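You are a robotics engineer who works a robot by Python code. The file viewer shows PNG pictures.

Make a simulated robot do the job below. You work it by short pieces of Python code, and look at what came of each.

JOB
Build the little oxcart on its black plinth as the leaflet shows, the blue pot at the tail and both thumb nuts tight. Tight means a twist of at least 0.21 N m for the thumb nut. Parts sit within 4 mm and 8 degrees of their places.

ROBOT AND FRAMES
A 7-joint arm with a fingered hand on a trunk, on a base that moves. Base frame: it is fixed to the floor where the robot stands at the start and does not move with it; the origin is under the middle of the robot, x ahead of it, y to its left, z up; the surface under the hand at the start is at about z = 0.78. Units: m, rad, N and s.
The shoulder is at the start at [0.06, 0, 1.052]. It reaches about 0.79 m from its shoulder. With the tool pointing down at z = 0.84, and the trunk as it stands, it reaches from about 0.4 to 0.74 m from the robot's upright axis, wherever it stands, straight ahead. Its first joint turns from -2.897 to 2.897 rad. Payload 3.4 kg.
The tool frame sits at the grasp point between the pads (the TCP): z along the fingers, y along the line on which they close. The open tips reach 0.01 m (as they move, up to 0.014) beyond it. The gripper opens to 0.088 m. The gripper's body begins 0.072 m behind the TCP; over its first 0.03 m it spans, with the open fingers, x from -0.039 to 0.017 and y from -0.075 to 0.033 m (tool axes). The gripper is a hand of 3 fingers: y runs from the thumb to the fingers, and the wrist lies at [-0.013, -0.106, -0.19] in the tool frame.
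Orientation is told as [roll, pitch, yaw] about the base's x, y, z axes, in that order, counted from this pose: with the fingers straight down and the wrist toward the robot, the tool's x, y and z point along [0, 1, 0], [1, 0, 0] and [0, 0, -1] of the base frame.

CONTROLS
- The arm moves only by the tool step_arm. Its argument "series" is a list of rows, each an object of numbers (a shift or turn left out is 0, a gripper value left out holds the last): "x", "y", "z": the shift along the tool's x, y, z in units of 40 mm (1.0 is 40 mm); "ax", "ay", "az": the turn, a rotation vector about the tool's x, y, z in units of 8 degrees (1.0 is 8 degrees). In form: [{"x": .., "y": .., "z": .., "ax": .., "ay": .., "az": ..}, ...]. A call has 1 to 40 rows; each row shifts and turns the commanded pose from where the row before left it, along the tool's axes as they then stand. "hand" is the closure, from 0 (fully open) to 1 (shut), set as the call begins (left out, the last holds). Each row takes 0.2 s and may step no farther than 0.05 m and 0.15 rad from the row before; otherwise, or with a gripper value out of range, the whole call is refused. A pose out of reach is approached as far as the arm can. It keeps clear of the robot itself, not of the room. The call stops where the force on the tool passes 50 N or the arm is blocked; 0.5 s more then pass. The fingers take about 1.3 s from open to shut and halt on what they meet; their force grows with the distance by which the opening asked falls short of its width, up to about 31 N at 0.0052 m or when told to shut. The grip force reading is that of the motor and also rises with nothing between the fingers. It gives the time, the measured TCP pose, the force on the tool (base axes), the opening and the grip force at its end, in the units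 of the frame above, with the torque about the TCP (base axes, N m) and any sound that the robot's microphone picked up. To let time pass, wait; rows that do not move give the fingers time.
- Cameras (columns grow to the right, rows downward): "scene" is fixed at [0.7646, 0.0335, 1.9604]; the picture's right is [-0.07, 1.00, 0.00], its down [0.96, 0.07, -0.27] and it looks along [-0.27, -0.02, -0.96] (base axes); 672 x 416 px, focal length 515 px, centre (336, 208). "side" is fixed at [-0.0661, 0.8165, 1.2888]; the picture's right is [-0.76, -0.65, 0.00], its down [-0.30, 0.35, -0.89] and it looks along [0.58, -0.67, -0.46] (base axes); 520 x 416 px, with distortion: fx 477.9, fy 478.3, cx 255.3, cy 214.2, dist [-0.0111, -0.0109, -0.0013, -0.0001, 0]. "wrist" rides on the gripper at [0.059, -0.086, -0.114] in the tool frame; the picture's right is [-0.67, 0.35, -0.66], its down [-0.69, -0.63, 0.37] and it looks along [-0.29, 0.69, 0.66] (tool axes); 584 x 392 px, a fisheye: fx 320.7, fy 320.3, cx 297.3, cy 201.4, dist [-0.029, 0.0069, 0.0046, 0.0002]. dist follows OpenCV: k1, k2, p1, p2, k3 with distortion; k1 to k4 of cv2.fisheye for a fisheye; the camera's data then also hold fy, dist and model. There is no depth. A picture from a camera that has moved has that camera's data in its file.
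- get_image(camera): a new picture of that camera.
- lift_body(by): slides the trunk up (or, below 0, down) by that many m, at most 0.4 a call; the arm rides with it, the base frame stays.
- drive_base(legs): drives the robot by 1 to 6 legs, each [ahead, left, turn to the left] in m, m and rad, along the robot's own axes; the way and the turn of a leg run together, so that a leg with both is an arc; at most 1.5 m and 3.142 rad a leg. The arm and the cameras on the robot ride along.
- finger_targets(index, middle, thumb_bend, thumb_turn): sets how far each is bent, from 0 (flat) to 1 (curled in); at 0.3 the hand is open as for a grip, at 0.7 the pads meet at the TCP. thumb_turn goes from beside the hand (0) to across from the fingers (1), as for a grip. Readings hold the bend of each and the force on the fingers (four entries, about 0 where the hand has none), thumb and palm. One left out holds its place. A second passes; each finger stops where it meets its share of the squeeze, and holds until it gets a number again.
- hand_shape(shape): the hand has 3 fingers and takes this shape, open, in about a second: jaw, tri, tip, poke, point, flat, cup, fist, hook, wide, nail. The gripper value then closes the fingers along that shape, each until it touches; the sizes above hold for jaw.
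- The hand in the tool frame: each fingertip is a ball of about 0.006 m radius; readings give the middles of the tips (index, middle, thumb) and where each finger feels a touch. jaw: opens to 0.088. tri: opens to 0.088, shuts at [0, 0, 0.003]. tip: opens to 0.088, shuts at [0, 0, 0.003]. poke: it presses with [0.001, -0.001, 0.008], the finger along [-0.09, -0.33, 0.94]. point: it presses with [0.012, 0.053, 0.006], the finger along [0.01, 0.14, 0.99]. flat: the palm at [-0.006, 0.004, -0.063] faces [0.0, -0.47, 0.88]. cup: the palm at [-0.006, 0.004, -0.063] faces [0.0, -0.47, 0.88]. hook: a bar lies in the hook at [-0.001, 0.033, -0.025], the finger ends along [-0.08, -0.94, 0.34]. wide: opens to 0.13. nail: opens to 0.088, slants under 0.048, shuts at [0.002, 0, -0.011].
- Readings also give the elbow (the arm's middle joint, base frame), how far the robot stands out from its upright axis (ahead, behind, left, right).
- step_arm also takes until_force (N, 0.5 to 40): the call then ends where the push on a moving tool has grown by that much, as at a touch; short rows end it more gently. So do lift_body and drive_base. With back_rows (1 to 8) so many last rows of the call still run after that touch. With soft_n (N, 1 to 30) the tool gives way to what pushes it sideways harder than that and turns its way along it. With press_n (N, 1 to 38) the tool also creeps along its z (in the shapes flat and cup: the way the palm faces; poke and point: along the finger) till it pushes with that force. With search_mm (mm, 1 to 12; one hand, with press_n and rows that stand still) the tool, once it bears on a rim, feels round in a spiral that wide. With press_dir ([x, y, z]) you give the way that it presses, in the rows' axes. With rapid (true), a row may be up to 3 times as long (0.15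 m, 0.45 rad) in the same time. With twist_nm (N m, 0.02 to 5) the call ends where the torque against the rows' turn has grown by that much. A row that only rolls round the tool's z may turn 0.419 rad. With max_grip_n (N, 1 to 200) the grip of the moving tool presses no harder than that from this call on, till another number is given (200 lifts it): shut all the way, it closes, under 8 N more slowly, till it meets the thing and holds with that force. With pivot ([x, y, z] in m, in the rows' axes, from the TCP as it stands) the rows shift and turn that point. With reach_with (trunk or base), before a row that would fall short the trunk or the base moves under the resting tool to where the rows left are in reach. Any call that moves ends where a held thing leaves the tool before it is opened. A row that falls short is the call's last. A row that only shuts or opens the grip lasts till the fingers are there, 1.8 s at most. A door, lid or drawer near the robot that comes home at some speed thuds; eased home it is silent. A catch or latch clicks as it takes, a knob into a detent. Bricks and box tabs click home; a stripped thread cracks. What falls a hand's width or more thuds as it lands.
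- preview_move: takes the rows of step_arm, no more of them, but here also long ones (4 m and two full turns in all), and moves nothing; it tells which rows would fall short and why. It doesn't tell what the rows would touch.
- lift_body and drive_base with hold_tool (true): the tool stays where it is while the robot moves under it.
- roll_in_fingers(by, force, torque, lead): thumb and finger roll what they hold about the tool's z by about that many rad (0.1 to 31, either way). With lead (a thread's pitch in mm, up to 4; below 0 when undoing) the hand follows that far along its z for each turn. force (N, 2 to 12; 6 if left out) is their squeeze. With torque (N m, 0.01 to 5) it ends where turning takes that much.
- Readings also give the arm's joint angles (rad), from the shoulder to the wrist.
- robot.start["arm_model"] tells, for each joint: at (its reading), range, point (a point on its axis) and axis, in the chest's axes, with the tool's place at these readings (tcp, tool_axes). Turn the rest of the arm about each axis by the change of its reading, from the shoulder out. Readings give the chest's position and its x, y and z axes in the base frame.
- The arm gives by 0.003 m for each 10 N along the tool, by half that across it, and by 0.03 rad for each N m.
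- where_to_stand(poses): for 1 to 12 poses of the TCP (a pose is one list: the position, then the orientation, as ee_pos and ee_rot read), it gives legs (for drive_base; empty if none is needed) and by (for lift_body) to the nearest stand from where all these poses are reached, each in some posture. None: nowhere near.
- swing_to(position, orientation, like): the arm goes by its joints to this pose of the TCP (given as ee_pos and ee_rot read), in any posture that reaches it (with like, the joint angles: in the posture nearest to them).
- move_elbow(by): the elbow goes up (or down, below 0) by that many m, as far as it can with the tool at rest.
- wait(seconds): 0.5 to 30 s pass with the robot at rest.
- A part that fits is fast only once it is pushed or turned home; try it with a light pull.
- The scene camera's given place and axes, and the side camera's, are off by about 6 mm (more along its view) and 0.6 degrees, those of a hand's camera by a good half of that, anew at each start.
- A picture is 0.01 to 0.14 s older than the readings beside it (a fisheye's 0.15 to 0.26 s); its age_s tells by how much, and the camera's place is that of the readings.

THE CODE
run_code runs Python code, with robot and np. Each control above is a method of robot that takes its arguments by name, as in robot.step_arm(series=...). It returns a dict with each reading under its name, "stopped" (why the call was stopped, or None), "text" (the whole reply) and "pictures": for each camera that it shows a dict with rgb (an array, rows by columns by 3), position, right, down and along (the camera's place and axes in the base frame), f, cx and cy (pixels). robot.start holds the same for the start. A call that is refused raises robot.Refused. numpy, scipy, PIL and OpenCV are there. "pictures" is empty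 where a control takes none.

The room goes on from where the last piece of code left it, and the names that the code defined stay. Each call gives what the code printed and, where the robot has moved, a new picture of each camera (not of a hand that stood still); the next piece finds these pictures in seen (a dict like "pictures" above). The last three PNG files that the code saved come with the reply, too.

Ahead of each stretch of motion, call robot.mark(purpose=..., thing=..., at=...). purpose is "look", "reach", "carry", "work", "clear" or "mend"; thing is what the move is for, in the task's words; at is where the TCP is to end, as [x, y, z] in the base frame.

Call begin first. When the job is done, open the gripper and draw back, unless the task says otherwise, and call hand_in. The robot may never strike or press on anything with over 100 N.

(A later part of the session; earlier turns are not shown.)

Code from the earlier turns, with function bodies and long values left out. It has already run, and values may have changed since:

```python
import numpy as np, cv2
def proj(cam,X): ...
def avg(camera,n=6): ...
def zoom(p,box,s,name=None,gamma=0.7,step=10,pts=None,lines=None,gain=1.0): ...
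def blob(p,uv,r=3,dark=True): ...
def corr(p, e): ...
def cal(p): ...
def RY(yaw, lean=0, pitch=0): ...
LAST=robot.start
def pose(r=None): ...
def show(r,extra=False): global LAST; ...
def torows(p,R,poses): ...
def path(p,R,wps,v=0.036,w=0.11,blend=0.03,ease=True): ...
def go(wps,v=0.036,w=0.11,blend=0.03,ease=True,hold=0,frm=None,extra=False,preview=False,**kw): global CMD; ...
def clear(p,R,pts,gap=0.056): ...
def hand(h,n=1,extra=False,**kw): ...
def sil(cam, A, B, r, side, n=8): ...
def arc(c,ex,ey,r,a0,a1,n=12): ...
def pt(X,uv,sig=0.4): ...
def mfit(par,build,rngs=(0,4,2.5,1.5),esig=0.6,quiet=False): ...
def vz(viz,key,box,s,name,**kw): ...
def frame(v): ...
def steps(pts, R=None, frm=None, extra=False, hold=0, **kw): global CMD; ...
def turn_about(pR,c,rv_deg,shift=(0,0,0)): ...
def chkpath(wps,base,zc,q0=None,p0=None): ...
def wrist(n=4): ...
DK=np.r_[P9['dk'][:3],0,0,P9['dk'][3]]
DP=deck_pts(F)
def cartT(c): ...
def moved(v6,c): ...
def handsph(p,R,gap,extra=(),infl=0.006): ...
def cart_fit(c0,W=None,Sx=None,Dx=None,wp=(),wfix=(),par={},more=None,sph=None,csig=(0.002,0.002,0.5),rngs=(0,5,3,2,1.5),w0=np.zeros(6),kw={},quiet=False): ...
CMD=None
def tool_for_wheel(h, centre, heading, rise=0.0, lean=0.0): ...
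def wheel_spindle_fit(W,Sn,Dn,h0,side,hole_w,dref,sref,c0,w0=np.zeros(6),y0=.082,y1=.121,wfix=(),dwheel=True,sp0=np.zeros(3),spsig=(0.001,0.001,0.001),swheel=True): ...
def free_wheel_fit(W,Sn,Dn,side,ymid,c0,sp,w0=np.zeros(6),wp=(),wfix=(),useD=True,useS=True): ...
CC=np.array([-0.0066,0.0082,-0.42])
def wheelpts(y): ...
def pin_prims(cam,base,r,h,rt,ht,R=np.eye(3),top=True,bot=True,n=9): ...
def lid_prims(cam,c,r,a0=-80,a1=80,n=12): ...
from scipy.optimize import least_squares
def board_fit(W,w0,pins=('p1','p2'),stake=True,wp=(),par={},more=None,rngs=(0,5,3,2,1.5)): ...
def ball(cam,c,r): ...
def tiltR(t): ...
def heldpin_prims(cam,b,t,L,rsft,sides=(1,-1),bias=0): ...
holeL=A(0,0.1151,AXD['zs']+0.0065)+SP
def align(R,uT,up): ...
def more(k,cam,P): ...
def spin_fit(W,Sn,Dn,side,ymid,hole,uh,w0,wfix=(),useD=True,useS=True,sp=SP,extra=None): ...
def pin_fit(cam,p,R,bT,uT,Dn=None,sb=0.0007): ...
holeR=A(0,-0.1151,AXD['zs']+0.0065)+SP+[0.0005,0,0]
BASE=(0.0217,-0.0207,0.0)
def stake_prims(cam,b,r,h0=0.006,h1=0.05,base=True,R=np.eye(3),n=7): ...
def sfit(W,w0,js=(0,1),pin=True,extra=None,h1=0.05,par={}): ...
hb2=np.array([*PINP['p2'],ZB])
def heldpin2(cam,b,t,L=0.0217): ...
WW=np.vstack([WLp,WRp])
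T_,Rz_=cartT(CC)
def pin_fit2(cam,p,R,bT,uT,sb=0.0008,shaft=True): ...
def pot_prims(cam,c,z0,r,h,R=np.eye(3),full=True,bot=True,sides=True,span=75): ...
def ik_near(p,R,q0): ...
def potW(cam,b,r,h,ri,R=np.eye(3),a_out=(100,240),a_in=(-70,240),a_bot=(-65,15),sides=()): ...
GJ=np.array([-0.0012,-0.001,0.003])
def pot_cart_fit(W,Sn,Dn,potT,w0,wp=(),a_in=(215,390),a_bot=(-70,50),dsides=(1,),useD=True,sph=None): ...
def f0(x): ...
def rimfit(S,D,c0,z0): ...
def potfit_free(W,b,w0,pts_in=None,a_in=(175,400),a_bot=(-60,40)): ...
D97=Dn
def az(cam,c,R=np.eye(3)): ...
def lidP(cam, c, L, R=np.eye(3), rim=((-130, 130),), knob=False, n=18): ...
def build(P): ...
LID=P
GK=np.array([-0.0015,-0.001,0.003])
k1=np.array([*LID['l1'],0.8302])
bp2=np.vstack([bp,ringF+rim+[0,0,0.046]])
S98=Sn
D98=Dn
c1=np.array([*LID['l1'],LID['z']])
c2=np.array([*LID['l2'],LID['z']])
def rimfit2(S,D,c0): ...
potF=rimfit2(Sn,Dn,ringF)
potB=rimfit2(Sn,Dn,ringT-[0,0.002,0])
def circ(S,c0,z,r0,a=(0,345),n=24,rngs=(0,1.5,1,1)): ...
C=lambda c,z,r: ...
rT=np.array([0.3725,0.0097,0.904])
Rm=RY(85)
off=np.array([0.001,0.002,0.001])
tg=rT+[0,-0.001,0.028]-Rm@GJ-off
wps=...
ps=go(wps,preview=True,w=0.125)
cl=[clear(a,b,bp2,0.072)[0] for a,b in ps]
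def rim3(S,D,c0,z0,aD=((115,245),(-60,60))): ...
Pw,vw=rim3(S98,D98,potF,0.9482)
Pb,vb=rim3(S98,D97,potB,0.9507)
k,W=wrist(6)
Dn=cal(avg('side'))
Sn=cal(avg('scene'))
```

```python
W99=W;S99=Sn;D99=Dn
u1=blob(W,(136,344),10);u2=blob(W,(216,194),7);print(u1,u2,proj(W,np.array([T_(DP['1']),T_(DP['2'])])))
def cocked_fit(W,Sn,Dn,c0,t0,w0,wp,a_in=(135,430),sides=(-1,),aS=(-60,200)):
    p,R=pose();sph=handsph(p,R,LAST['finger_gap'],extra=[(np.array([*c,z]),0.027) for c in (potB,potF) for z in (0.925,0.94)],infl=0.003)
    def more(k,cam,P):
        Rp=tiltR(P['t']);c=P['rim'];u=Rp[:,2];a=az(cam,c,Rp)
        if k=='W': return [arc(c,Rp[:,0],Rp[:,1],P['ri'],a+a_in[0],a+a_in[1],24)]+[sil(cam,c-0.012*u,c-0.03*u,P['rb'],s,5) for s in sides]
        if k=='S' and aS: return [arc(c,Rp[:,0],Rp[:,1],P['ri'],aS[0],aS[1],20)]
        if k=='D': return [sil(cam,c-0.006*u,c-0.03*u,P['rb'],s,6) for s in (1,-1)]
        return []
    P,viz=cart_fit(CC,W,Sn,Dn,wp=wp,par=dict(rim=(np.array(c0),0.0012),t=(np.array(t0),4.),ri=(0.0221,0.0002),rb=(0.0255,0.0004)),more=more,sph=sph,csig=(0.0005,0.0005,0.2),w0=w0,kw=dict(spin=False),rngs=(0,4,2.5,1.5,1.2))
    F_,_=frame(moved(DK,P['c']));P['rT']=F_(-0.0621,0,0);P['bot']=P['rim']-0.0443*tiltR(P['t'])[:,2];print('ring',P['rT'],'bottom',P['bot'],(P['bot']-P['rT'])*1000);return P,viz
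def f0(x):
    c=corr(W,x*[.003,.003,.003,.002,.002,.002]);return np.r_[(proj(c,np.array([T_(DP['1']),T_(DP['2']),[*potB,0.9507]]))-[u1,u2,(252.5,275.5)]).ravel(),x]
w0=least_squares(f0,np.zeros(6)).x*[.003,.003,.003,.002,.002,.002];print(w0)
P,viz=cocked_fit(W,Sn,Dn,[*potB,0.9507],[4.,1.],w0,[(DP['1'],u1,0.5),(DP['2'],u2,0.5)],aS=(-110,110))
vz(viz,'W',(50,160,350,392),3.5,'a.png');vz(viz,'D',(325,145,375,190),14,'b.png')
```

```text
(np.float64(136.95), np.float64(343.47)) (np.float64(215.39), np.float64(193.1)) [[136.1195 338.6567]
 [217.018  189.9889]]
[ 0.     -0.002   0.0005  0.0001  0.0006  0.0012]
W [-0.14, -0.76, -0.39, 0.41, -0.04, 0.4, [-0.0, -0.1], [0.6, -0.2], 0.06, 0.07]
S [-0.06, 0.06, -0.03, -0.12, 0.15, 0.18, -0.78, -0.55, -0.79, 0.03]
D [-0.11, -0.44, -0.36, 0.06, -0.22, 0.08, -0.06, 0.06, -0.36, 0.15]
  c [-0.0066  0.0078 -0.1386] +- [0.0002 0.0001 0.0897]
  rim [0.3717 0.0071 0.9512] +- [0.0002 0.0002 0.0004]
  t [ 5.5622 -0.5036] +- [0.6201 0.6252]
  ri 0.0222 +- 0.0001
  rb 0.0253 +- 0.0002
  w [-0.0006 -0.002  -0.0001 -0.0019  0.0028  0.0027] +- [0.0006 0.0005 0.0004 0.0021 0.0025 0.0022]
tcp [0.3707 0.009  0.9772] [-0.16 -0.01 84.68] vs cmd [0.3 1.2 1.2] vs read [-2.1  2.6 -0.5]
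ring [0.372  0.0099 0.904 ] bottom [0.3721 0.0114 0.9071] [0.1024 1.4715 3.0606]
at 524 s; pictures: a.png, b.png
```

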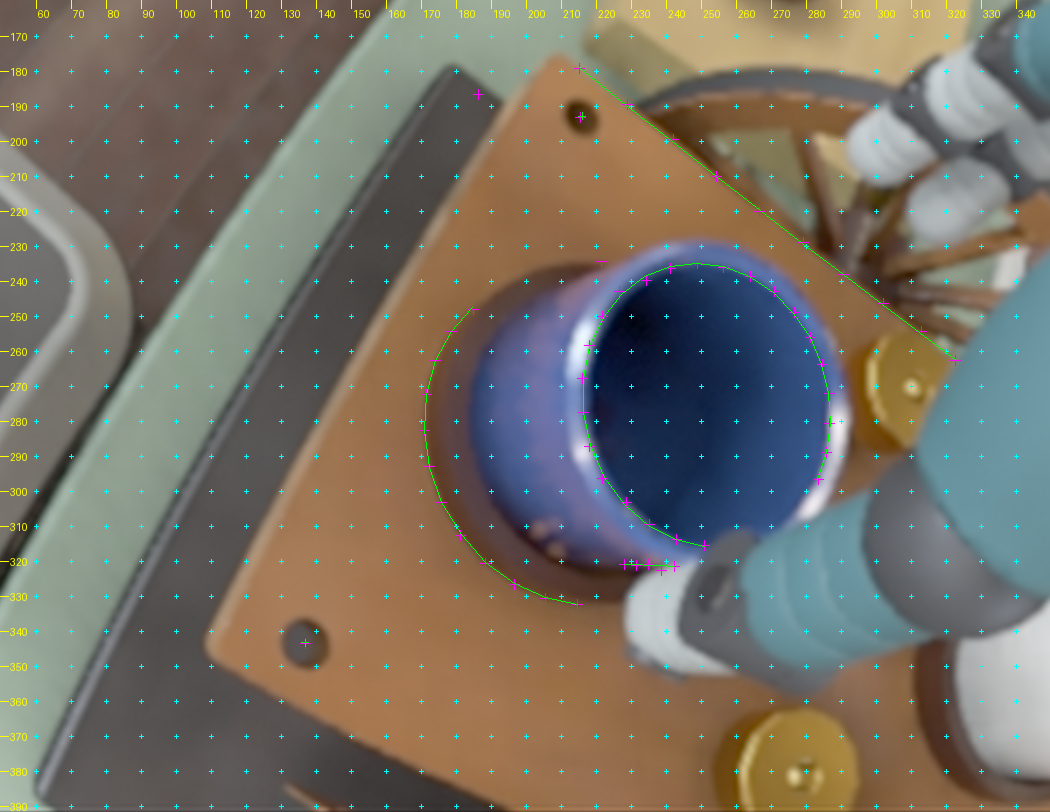

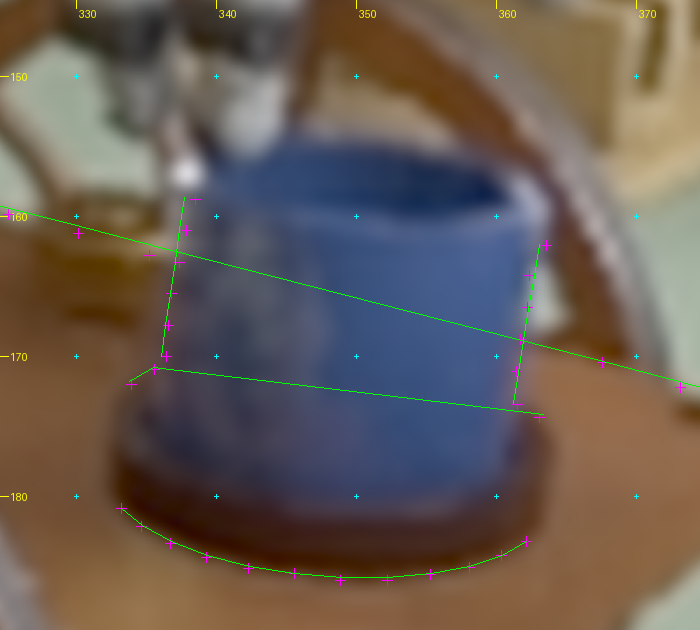

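```python
PM=P;u=tiltR(P['t'])[:,2];g=P['rim']-0.014*u
Rg=tiltR(P['t'])@Rm;off=P['p']-CMD[0]
tg=g-Rg@GJ-off;print(tg,off)
r=go([(tg+0.02*u,Rg),(tg,Rg)],v=0.012,hold=2,until_force=3.5)
k,W=wrist(6);print(k)
Dn=cal(avg('side'));Sn=cal(avg('scene'))
T_,Rz_=cartT(PM['c'])
U=proj(corr(W,PM['w']),np.array([T_(DP['1']),T_(DP['2'])]));u1=blob(W,U[0],12);u2=blob(W,U[1],9);print(U,u1,u2)
P,viz=cocked_fit(W,None,None,PM['rim'],PM['t'],PM['w'],[(DP['1'],u1,0.5),(DP['2'],u2,0.5)],a_in=(190,400),sides=())
print('grip pt in tool',P['R'].T@(g-P['p']))
vz(viz,'W',(80,130,380,392),3.5,'a.png')
```

```text
[0.3704 0.0081 0.9391] [0.0003 0.0012 0.0012]
t 526.0 stop None pos [0.3716, 0.0071, 0.939] rpy [-0.06 -5.67 84.97] F [-0.8, 0.5, 1.2] T [-0.01, 0.0, -0.02] gap 0.0699 grip 0.0 q [-1.48 -0.6  -1.63  2.23  0.18  0.93 -1.74]
  rows 7 err mm [ 1.2 -1.  -0.1] deg [ 0.08 -0.05 -0.04]
W100
[[158.6266 350.3884]
 [238.2374 177.9102]] (np.float64(155.15), np.float64(352.74)) (np.float64(235.6), np.float64(178.14))
W [-0.11, None, -0.25, 0.05, None, -0.08, None, [0.1, -0.2], [0.8, 0.1], -0.0]
  c [-0.0067  0.008  -0.2392] +- [0.0005 0.0005 0.1469]
  rim [0.3718 0.0074 0.9513] +- [0.0006 0.0008 0.0008]
  t [6.1396 0.263 ] +- [0.7913 0.7237]
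  ri 0.0221 +- 0.0002
  rb 0.0255 +- 0.0004
  w [ 0.0001 -0.0028  0.0021 -0.0033  0.0043  0.0028] +- [0.0006 0.0006 0.0005 0.0025 0.0026 0.0021]
tcp [0.3704 0.0096 0.9398] [-0.2  -5.66 84.56] vs cmd [0.  1.6 0.7] vs read [-1.2  2.5  0.8]
ring [0.3719 0.0102 0.904 ] bottom [0.3716 0.0121 0.9072] [-0.3428  1.8856  3.2033]
grip pt in tool [-0.0015 -0.0013  0.0025]
at 526 s; pictures: scene, wrist, side, a.png
```

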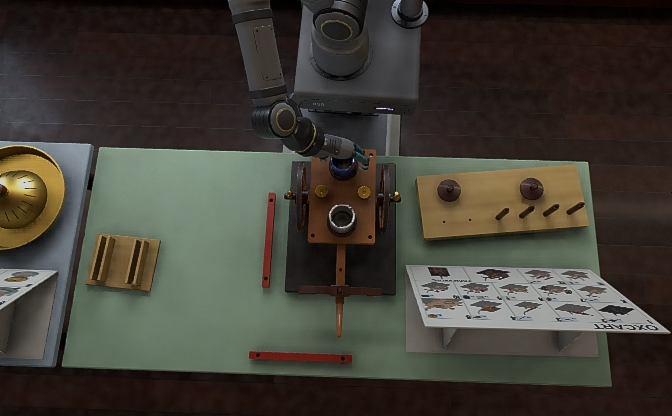

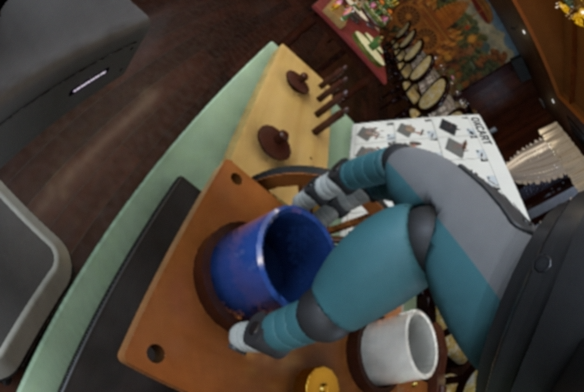

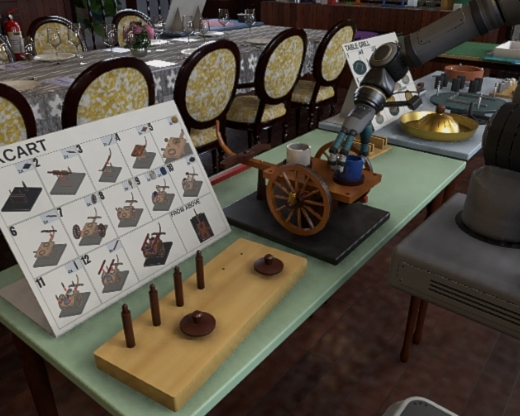

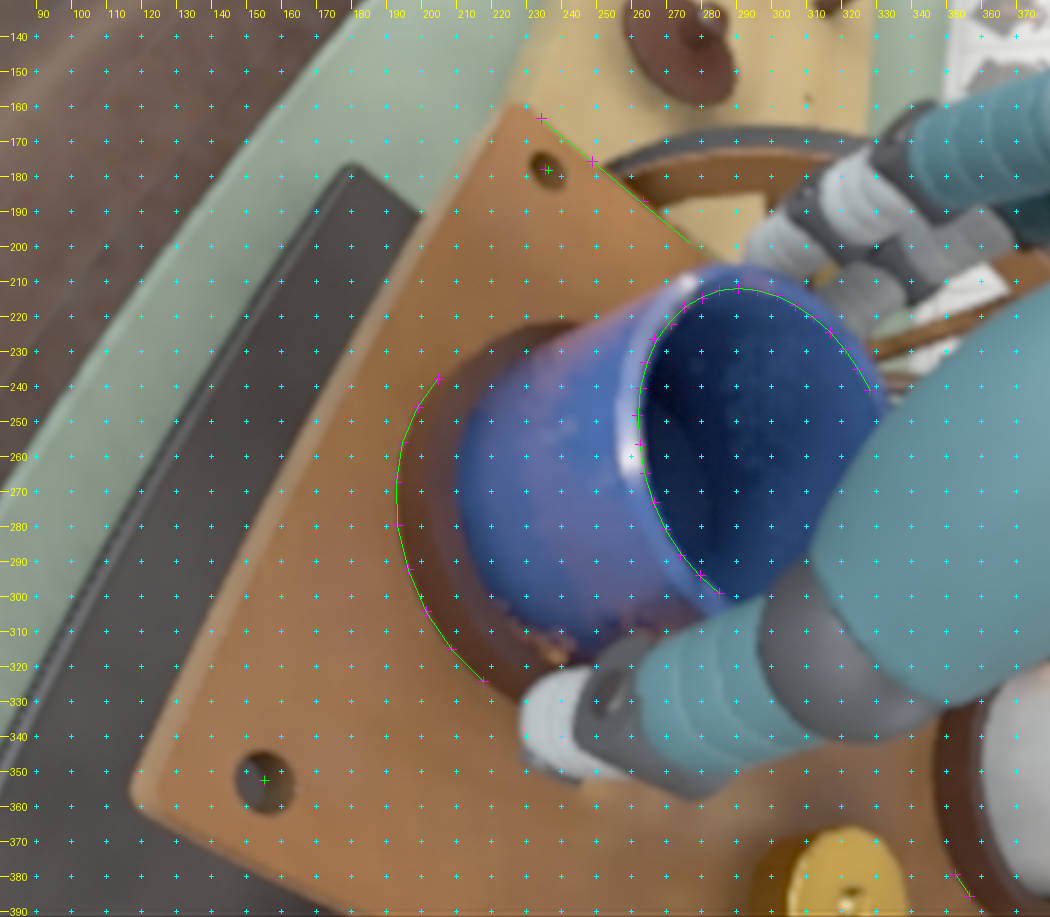

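```python
PM1=P
r=hand(1.0,n=2,max_grip_n=8)
print(LAST['fingertips'],LAST.get('touch'),LAST['finger forces'])
bot=np.array([0.3719,0.0118,0.9071]);off=P['p']-CMD[0]
seq=[turn_about(CMD,bot-off,np.array([-5.7,0.2,0])*f,np.array([0.0001,-0.0018,0.0005])*min(1,2*f)) for f in (0.25,0.5,0.75,1.0)]
rows=torows(*CMD,seq)+[{'x':0.0}]*2
r=show(robot.step_arm(series=rows,until_force=4.0));CMD=seq[-1] if not r['stopped'] else None
print(r.get('mean force'))
k,W=wrist(6);print(k)
Dn=cal(avg('side'));Sn=cal(avg('scene'))
U=proj(corr(W,PM1['w']),np.array([T_(DP['1']),T_(DP['2'])]));u1=blob(W,U[0],12);u2=blob(W,U[1],9);print(U,u1,u2)
P,viz=cocked_fit(W,None,Dn,[0.372,0.010,0.9518],[0.,0.],PM1['w'],[(DP['1'],u1,0.5),(DP['2'],u2,0.5)],a_in=(190,390),sides=(1,))
vz(viz,'W',(80,130,380,392),3.5,'a.png');vz(viz,'D',(325,145,375,190),14,'b.png')
```

```text
t 527.8 stop None pos [0.3713, 0.0072, 0.9389] rpy [-0.06 -5.67 84.97] F [-0.3, 0.2, 0.5] T [-0.01, -0.02, 0.0] gap 0.0452 grip 8.0 q [-1.47 -0.6  -1.63  2.23  0.18  0.93 -1.74]
[[0.0047, 0.0284, 0.0027], [-0.0101, 0.0273, 0.0038], [0.0002, -0.03, 0.0038]] [[0.0048, 0.0234, 0.0037], [-0.0082, 0.0228, 0.0038], [0.0012, -0.0254, 0.0026]] [4.8, 2.4, 0.1, 0.0, 7.2, 0.1]
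t 529.1 stop None pos [0.3713, 0.0095, 0.9397] rpy [-0.46 -0.11 84.91] F [-0.4, -0.1, 0.0] T [-0.02, -0.03, -0.01] gap 0.0451 grip 7.8 q [-1.46 -0.52 -1.57  2.24  0.16  0.91 -1.69]
[0.02, -0.14, 0.05]
W101
[[148.6218 349.2495]
 [239.7042 171.1217]] (np.float64(153.4), np.float64(349.54)) (np.float64(241.21), np.float64(172.83))
W [-0.1, -1.0, -0.03, 0.65, 0.01, None, [-0.2, -0.1], [0.9, -0.0], -0.02, 0.2]
D [-0.12, -0.33, -0.37, -0.11, -0.3, -0.01, -0.04, -0.07, -0.54, 0.57]
  c [-0.0067  0.0083 -0.207 ] +- [0.0003 0.0004 0.1438]
  rim [0.3719 0.0104 0.9518] +- [0.0003 0.0005 0.0006]
  t [1.1797 0.7897] +- [0.5838 0.5531]
  ri 0.022 +- 0.0002
  rb 0.0252 +- 0.0002
  w [-0.0013 -0.0045  0.0002 -0.0053  0.0063  0.0031] +- [0.0005 0.0006 0.0005 0.0026 0.0026 0.002 ]
tcp [0.3702 0.0115 0.9402] [-0.76 -0.09 84.49] vs cmd [-0.4  2.   0.6] vs read [-1.1  2.   0.5]
ring [0.3719 0.0105 0.904 ] bottom [0.3713 0.0113 0.9075] [-0.6661  0.8068  3.4584]
at 529 s; pictures: scene, wrist, side, a.png, b.png
```

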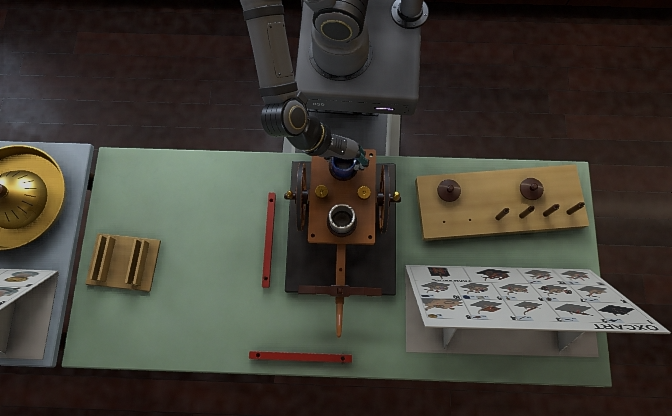

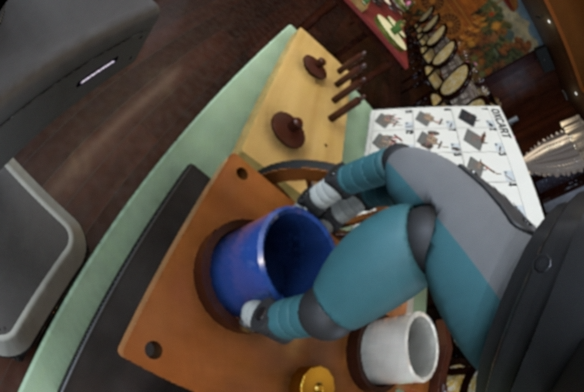

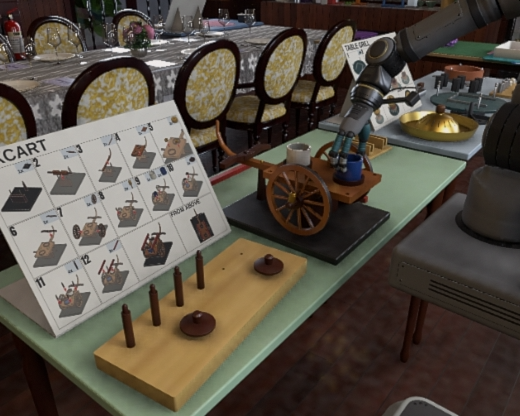

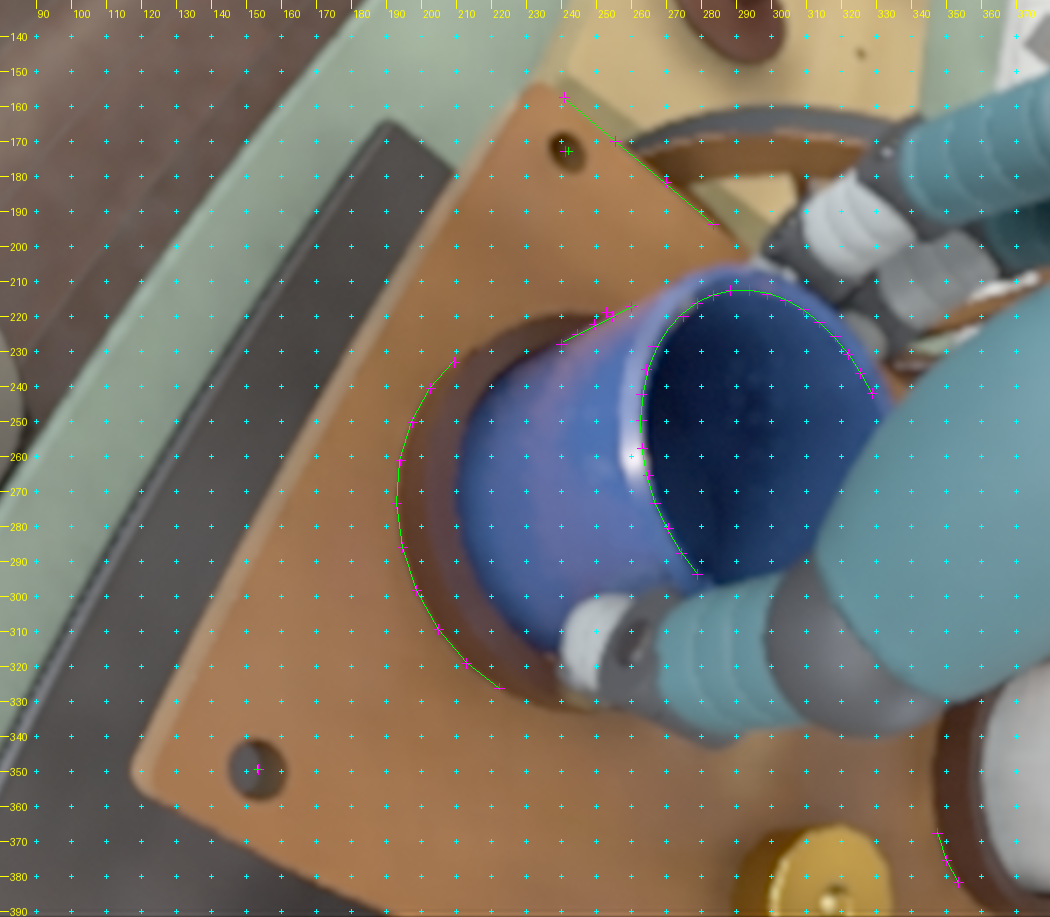

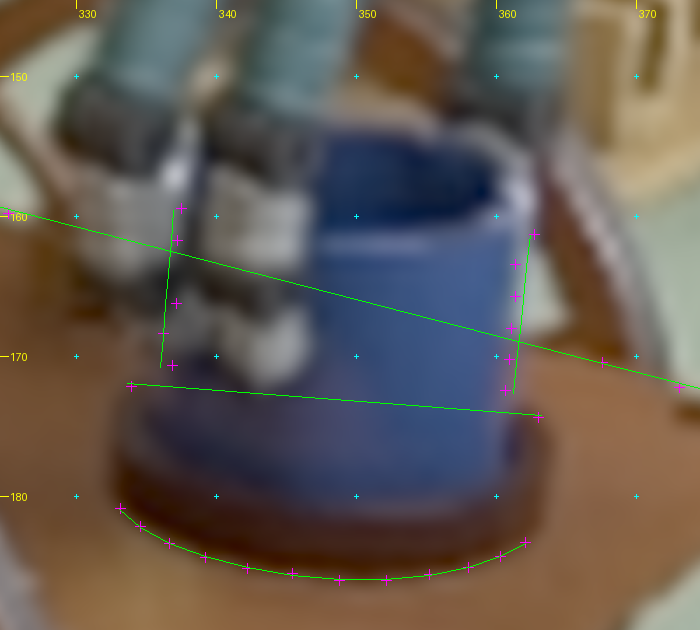

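```python
PM2=P;p0=CMD[0].copy()+[0.0002,-0.0007,0]
r=steps([p0+[0,0,-z] for z in (0.001,0.002,0.003,0.004,0.005,0.006)],hold=2,until_force=3.5)
k,W=wrist(6);print(k,LAST['fingertips'],LAST.get('touch'))
Dn=cal(avg('side'))
U=proj(corr(W,PM2['w']),np.array([T_(DP['1']),T_(DP['2'])]));u1=blob(W,U[0],12);u2=blob(W,U[1],9)
P,viz=cocked_fit(W,None,Dn,[0.372,0.010,0.9485],[0.,0.],PM2['w'],[(DP['1'],u1,0.5),(DP['2'],u2,0.5)],a_in=(190,390),sides=(1,))
vz(viz,'W',(80,130,380,392),3.5,'a.png');zoom(Dn,(325,145,375,190),14,'b.png',gamma=0.6,step=5)
```

```text
t 531.0 stop stopped in row 7: the force on the tool changed by as much as was asked; the commanded pose now lies on the row's line, as far along as the tool got pos [0.3719, 0.0085, 0.9374] rpy [-0.46 -0.23 84.91] F [-0.6, -0.2, 1.9] T [0.07, -0.02, 0.01] gap 0.0448 grip 8.3 q [-1.48 -0.52 -1.59  2.24  0.16  0.9  -1.7 ]
  err mm [ 1.1 -0.3  3.7] ff [4.9, 2.7, 0.0, 0.1, 8.1, 0.0] meanF None
W102 [[0.0047, 0.0284, 0.0027], [-0.0101, 0.0273, 0.0038], [0.0002, -0.03, 0.0038]] [[0.0052, 0.0243, 0.0029], [-0.0077, 0.0249, 0.0021], [0.0013, -0.0265, 0.0034]]
W [-0.23, -0.51, -0.05, 0.16, 0.01, None, [0.0, 0.0], [0.8, -0.1], -0.05, 0.12]
D [-0.18, -0.35, -0.22, 0.15, -0.32, 0.02, -0.15, -0.09, -0.47, 0.47]
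  c [-0.007   0.0083 -0.3296] +- [0.0003 0.0004 0.1425]
  rim [0.3717 0.0104 0.9486] +- [0.0003 0.0005 0.0006]
  t [ 1.4708 -0.9565] +- [0.5864 0.5635]
  ri 0.0219 +- 0.0002
  rb 0.0254 +- 0.0002
  w [-0.001  -0.0041 -0.0001 -0.0074  0.0073  0.0026] +- [0.0005 0.0006 0.0005 0.0026 0.0025 0.0021]
tcp [0.3701 0.0113 0.9371] [-0.78 -0.17 84.39] vs cmd None vs read [-1.8  2.8 -0.3]
ring [0.3716 0.0106 0.904 ] bottom [0.3724 0.0115 0.9044] [0.77   0.8872 0.3288]
at 531 s; pictures: scene, wrist, side, a.png, b.png
```

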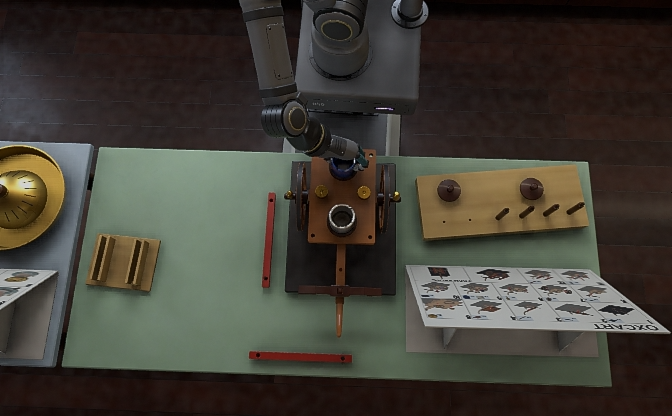

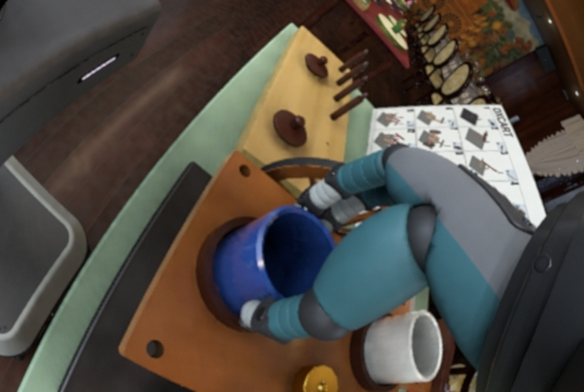

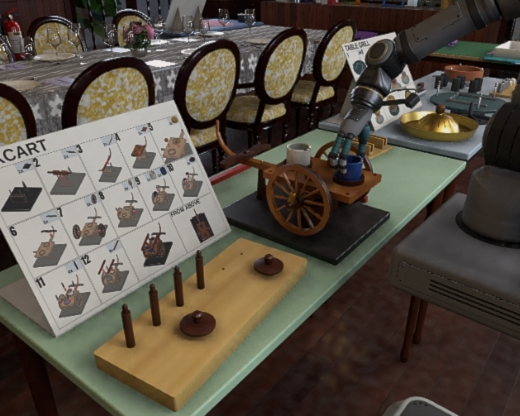

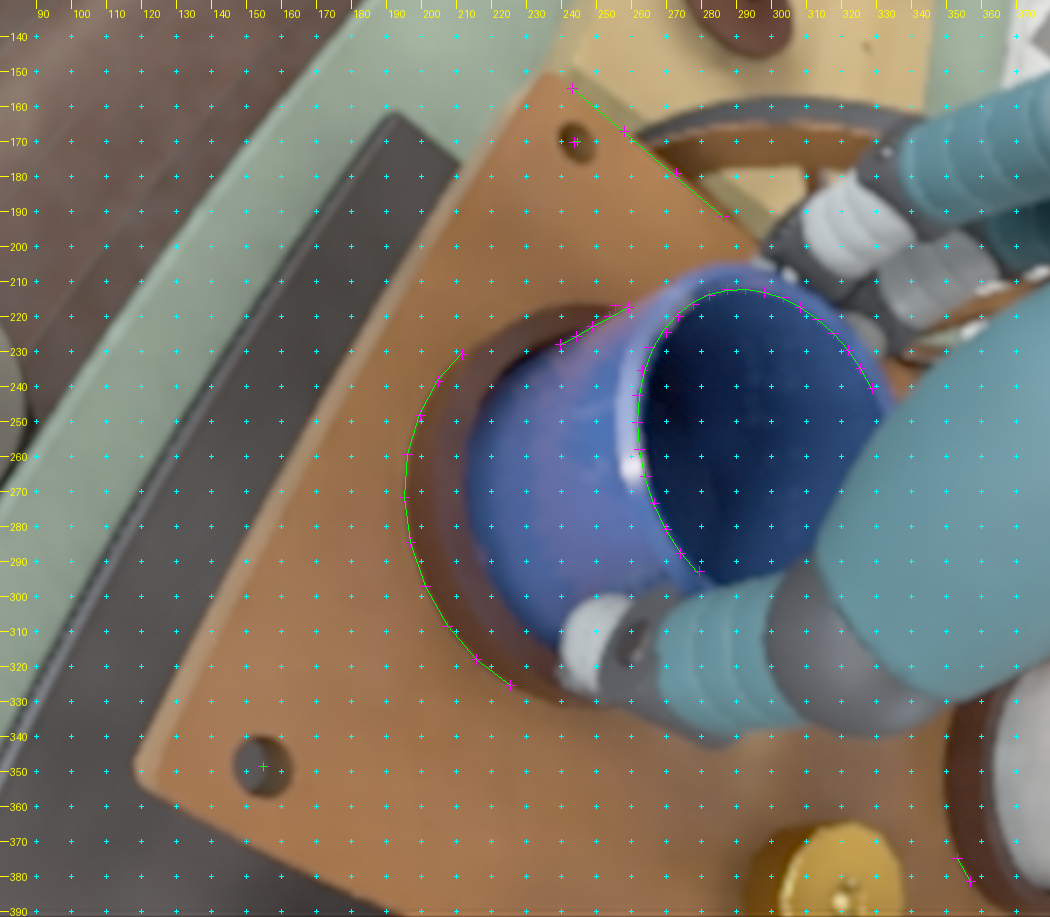

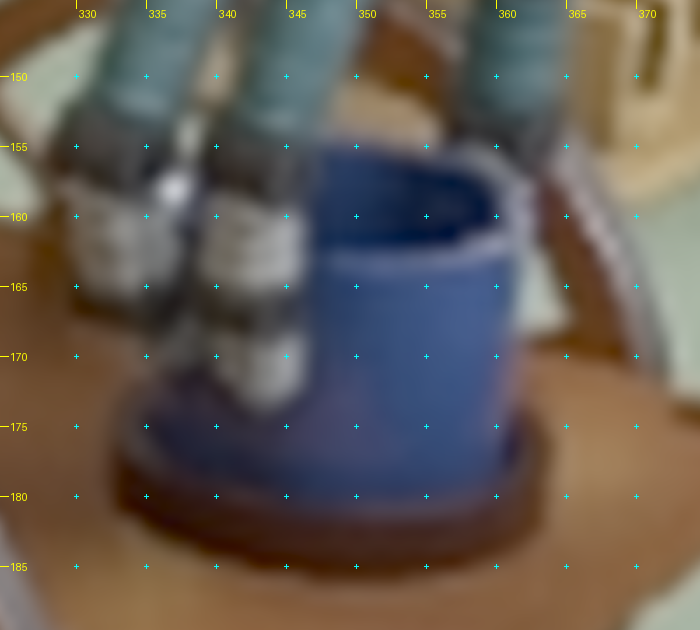

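```python
robot.mark(purpose='clear',thing='blue pot',at=[0.372,0.009,0.98])
r=hand(0.25,n=2)
p,R=pose()
Rl=RY(60);off=np.array([0.0,0.003,0.0])
tg=k1-Rl@GK-off;print(tg)
wps=[(p+[0,0,0.04],R),(np.array([0.372,0.09,0.995]),RY(78)),(np.array([0.378,0.225,0.95]),RY(62)),(tg+[0,0,0.06],Rl),(tg+[0,0,0.026],Rl)]
ps=path(p,R,wps,0.034,0.11,0.02,True)
pinp=np.array([holeL+[0,0,z] for z in (0,0.01,0.02)]+[holeR+[0,0,z] for z in (0,0.01,0.02)])
cl=[clear(a,b,np.vstack([bp2,pinp]),0.068)[0] for a,b in ps+[(tg,Rl)]];print(cl)
assert min(cl)>6
robot.mark(purpose='reach',thing='lid',at=[float(v) for v in tg])
r=go(wps,frm=(p,R),hold=2,blend=0.02,v=0.034)
k,W=wrist(6);print(k,LAST['elbow'])
Dn=cal(avg('side'));Sn=cal(avg('scene',10))
zoom(W,(150,190,350,370),5,'a.png',step=10,gamma=0.6);zoom(Dn,(265,110,385,200),8,'b.png',gamma=0.6,step=10);zoom(Sn,(305,135,385,255),8,'c.png',gamma=0.6,step=10)
```

```text
t 532.5 stop None pos [0.3721, 0.0086, 0.9369] rpy [-0.46 -0.11 84.91] F [-0.4, -0.9, 0.5] T [0.01, 0.01, 0.01] gap 0.0654 grip 0.1 q [-1.48 -0.52 -1.6   2.24  0.16  0.9  -1.7 ]
[0.3788 0.2547 0.8332]
[np.float64(7.7), np.float64(16.6), np.float64(27.3), np.float64(31.3), np.float64(39.8), np.float64(40.4), np.float64(36.5), np.float64(51.3), np.float64(73.6), np.float64(86.7), np.float64(87.7), np.float64(77.3), np.float64(72.1), np.float64(60.7)]
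t 535.6 stop None pos [0.3785, 0.2548, 0.8585] rpy [ 0.06  0.   60.05] F [0.2, 0.4, 0.3] T [0.04, 0.04, 0.01] gap 0.0654 grip 0.0 q [-1.41  0.44 -0.86  2.26  1.72  0.54 -1.9 ]
  rows 15 err mm [-0.3  0.1 -0.7] deg [0.03 0.05 0.05]
W103 [0.1284, 0.1055, 1.2743]
at 536 s; pictures: scene, wrist, side, a.png, b.png, c.png
```

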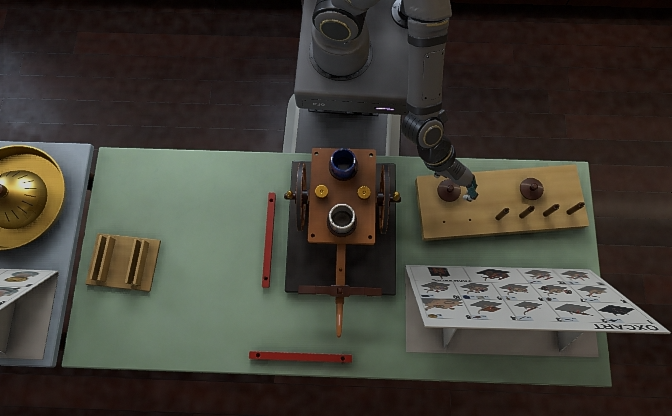

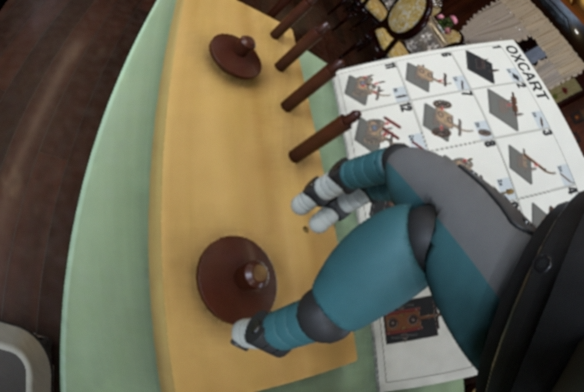

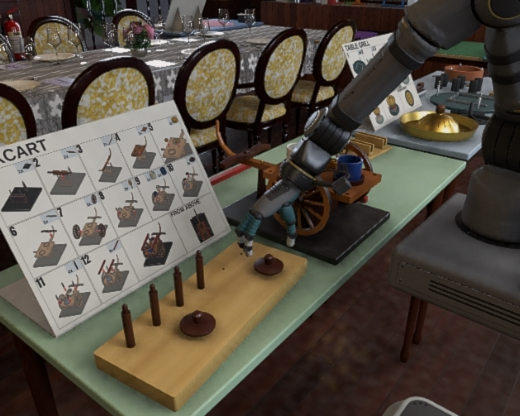

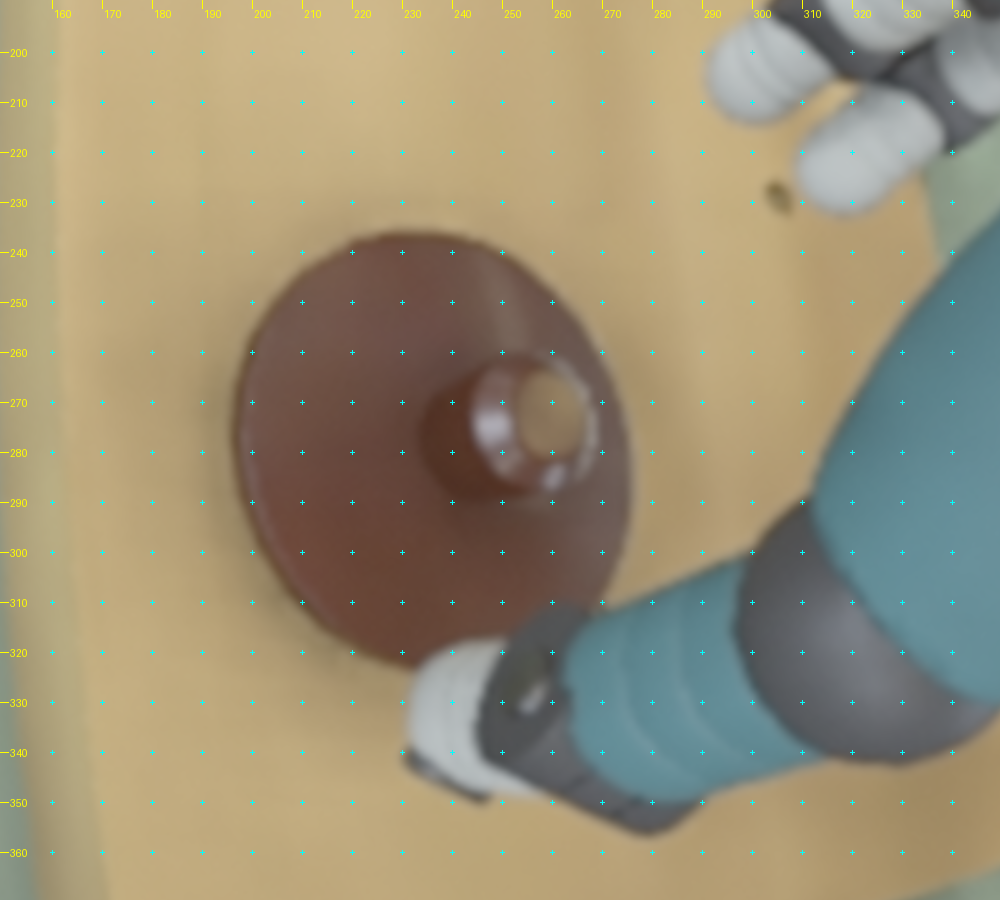

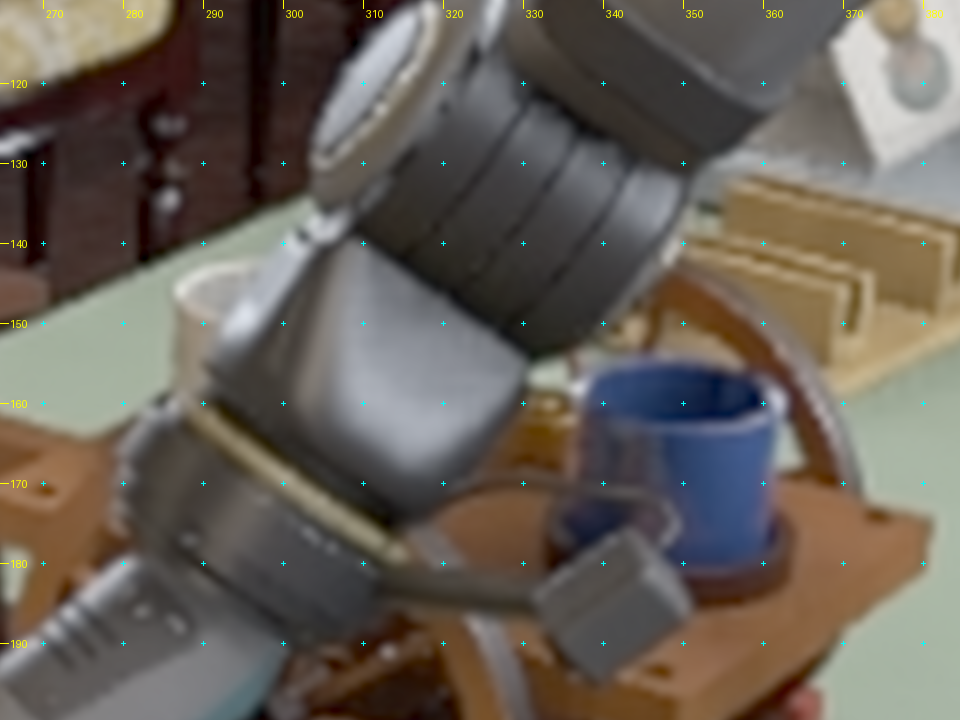

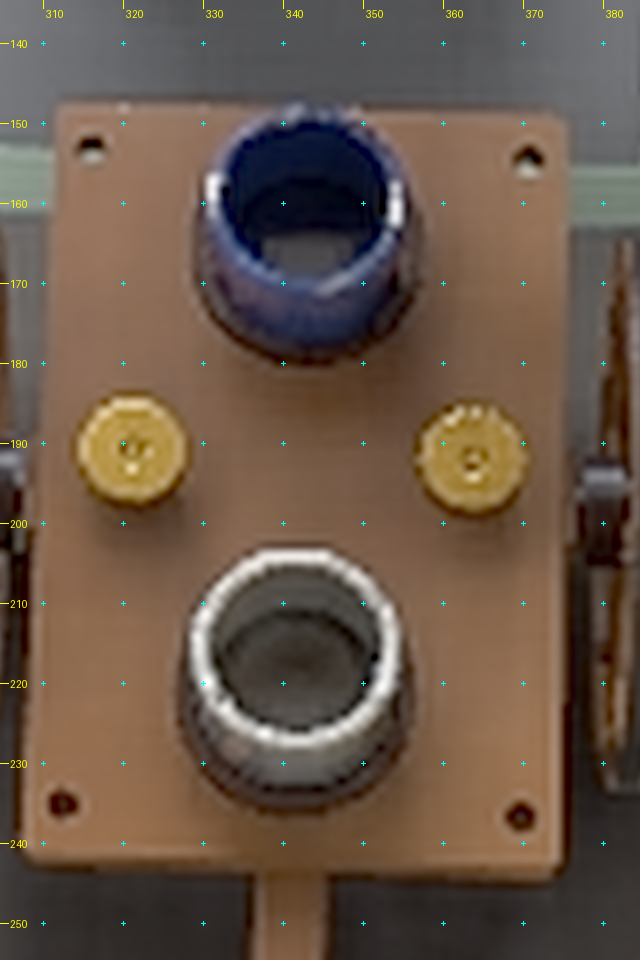

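```python
W103=W;S103=Sn;D103=Dn
Pb,vb=rim3(Sn,Dn,[0.372,0.0097],0.9485);potB=Pb['c']
camA=PM['cam'];camB=PM2['cam']
def build(P):
    Rp=tiltR(P['t']);c=P['rim'];u=Rp[:,2];o=[]
    for k_,cam in (('A',camA),('B',camB)):
        a=az(cam,c,Rp);o.append((k_,cam,[arc(c,Rp[:,0],Rp[:,1],0.0221,a-30,a+200,18),sil(cam,c-0.008*u,c-0.03*u,0.0254,-1,5)]))
    o.append(('S',Sn,[arc(c,Rp[:,0],Rp[:,1],0.0221,0,345,24)]));return o
Pw,vw=mfit(dict(rim=(np.array([0.495,0.0151,0.9483]),0.002),t=(np.zeros(2),3.)),build,rngs=(0,3,2,1.5))
vz(vw,'B',(340,295,450,392),8,'b.png',gamma=1)
P,viz=sfit(W,np.array([-0.001,-0.002,-0.001,0,0,0]),js=(0,1),pin=False,par=dict(d=(np.array([0.0001,0.0003,0.0004]),0.0004)),extra=lambda cam,P:[pt(hb2,blob(W,(305.3,229),5),0.4)]+lidP(cam,c1+P['d'],LID,rim=((-215,50),),knob=1)+lidP(cam,c2,LID,rim=((-110,110),)))
vz(viz,'W',(150,0,400,340),3,'a.png');w103=P['w']
print('knob in tool',P['R'].T@(k1+P['d']-P['p']))
```

```text
S [-0.03]
D [0.03, -0.07]
  c [0.3729 0.0089] +- [0.0003 0.0004]
  z 0.9485 +- 0.0003
  t [-0.0747  1.7026] +- [0.9949 1.096 ]
  ri 0.0221 +- 0.0003
A [-0.02, -0.19]
B [-0.33, -0.09]
S [-0.01]
  rim [0.4939 0.0148 0.9491] +- [0.0003 0.0002 0.0002]
  t [-0.4676  0.3459] +- [0.3998 0.3547]
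W [-0.1, 0.24, -0.09, -0.19, 0.08, -0.32, [0.1, -0.0], 0.12, 0.21, 0.06]
  w [ 0.0008 -0.0054 -0.0019 -0.0006 -0.0008  0.0014] +- [0.0005 0.0005 0.0005 0.0017 0.0017 0.0013]
  d [0.0001 0.0003 0.0004] +- [0.0003 0.0002 0.0003]
tcp [0.3777 0.2574 0.8616] [ 0.1416 -0.0186 59.9364] vs cmd [-1.1  2.7  2.4] vs read [-0.8  2.6  3.1]
knob in tool [-0.0024  0.0001  0.031 ]
at 536 s; pictures: b.png, a.png
```

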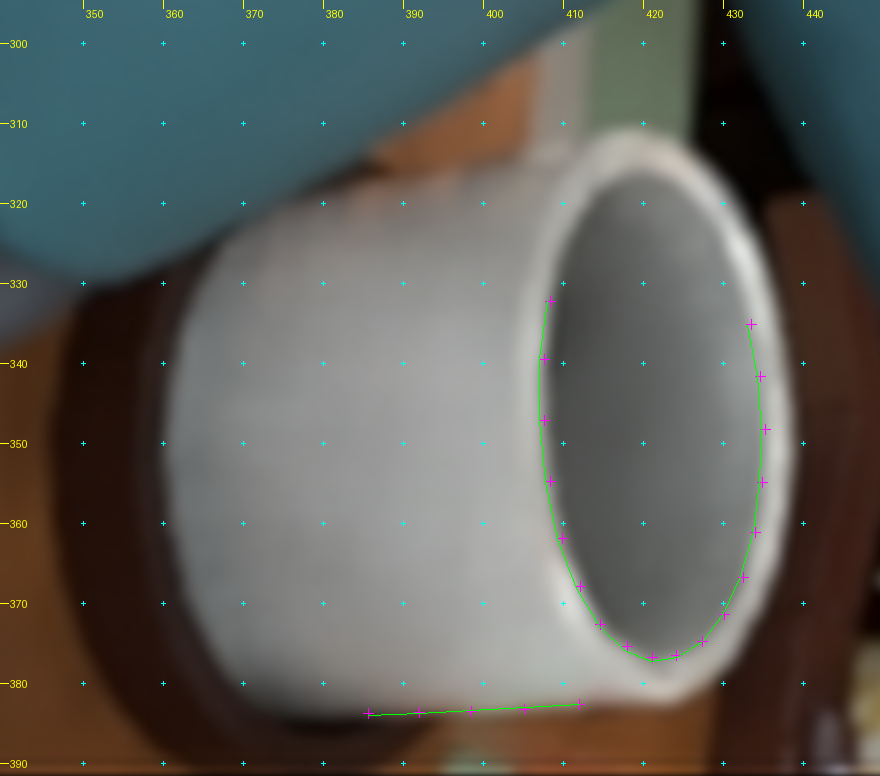

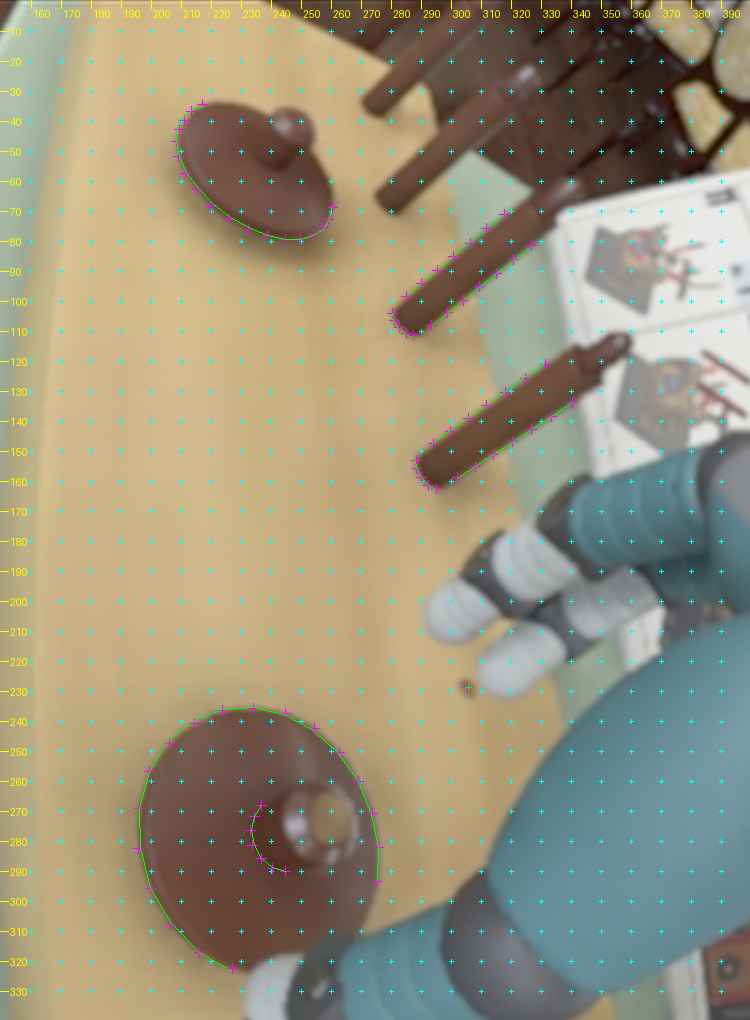

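```python
potF=Pw['rim'][:2];ZR=0.9487
d=Rl@np.array([-0.0006,0.0011,0.0272]);p0=CMD[0].copy()
r=go([(p0+d*[1,1,0.45],Rl),(p0+d,Rl)],v=0.010,hold=2,hand=0.6,until_force=3.5)
k,W=wrist(4);print(k,LAST['fingertips'])
P,viz=sfit(W,w103,js=(0,1),pin=False,par=dict(d=(np.array([0.0001,0.0003,0.0004]),0.0003)),extra=lambda cam,P:lidP(cam,c1+P['d'],LID,rim=((-125,30),),knob=1)+lidP(cam,c2,LID,rim=((-110,110),)))
vz(viz,'W',(190,180,360,350),5,'a.png');w104=P['w']
print('knob in tool',P['R'].T@(k1+P['d']-P['p']))
Dn=cal(avg('side'));zoom(Dn,(240,225,300,285),12,'b.png',gamma=0.6,step=10)
```

```text
t 537.5 stop None pos [0.3793, 0.2546, 0.8315] rpy [ 0.06 -0.06 60.05] F [0.1, -0.4, 0.4] T [-0.04, 0.01, -0.01] gap 0.0347 grip 0.1 q [-1.39  0.56 -0.84  2.25  1.89  0.6  -2.02]
  rows 7 err mm [-0.6 -0.7 -0.5] deg [0.08 0.02 0.05]
W104 [[0.0042, 0.0239, 0.0031], [-0.0104, 0.0239, 0.0031], [-0.0005, -0.0241, 0.0026]]
W [-0.02, 0.25, 0.03, -0.12, 0.08, 0.01, 0.16, 0.05, -0.1]
  w [ 0.0002 -0.0022 -0.0004 -0.002  -0.0015  0.0014] +- [0.0004 0.0004 0.0005 0.0017 0.0017 0.0013]
  d [0.0001 0.0004 0.0005] +- [0.0002 0.0002 0.0003]
tcp [0.3783 0.2579 0.8321] [ 0.1566  0.0251 59.9599] vs cmd [-1.6  2.6  0.1] vs read [-1.   3.3  0.6]
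knob in tool [-0.0019 -0.0006  0.0015]
at 538 s; pictures: scene, wrist, side, a.png, b.png
```

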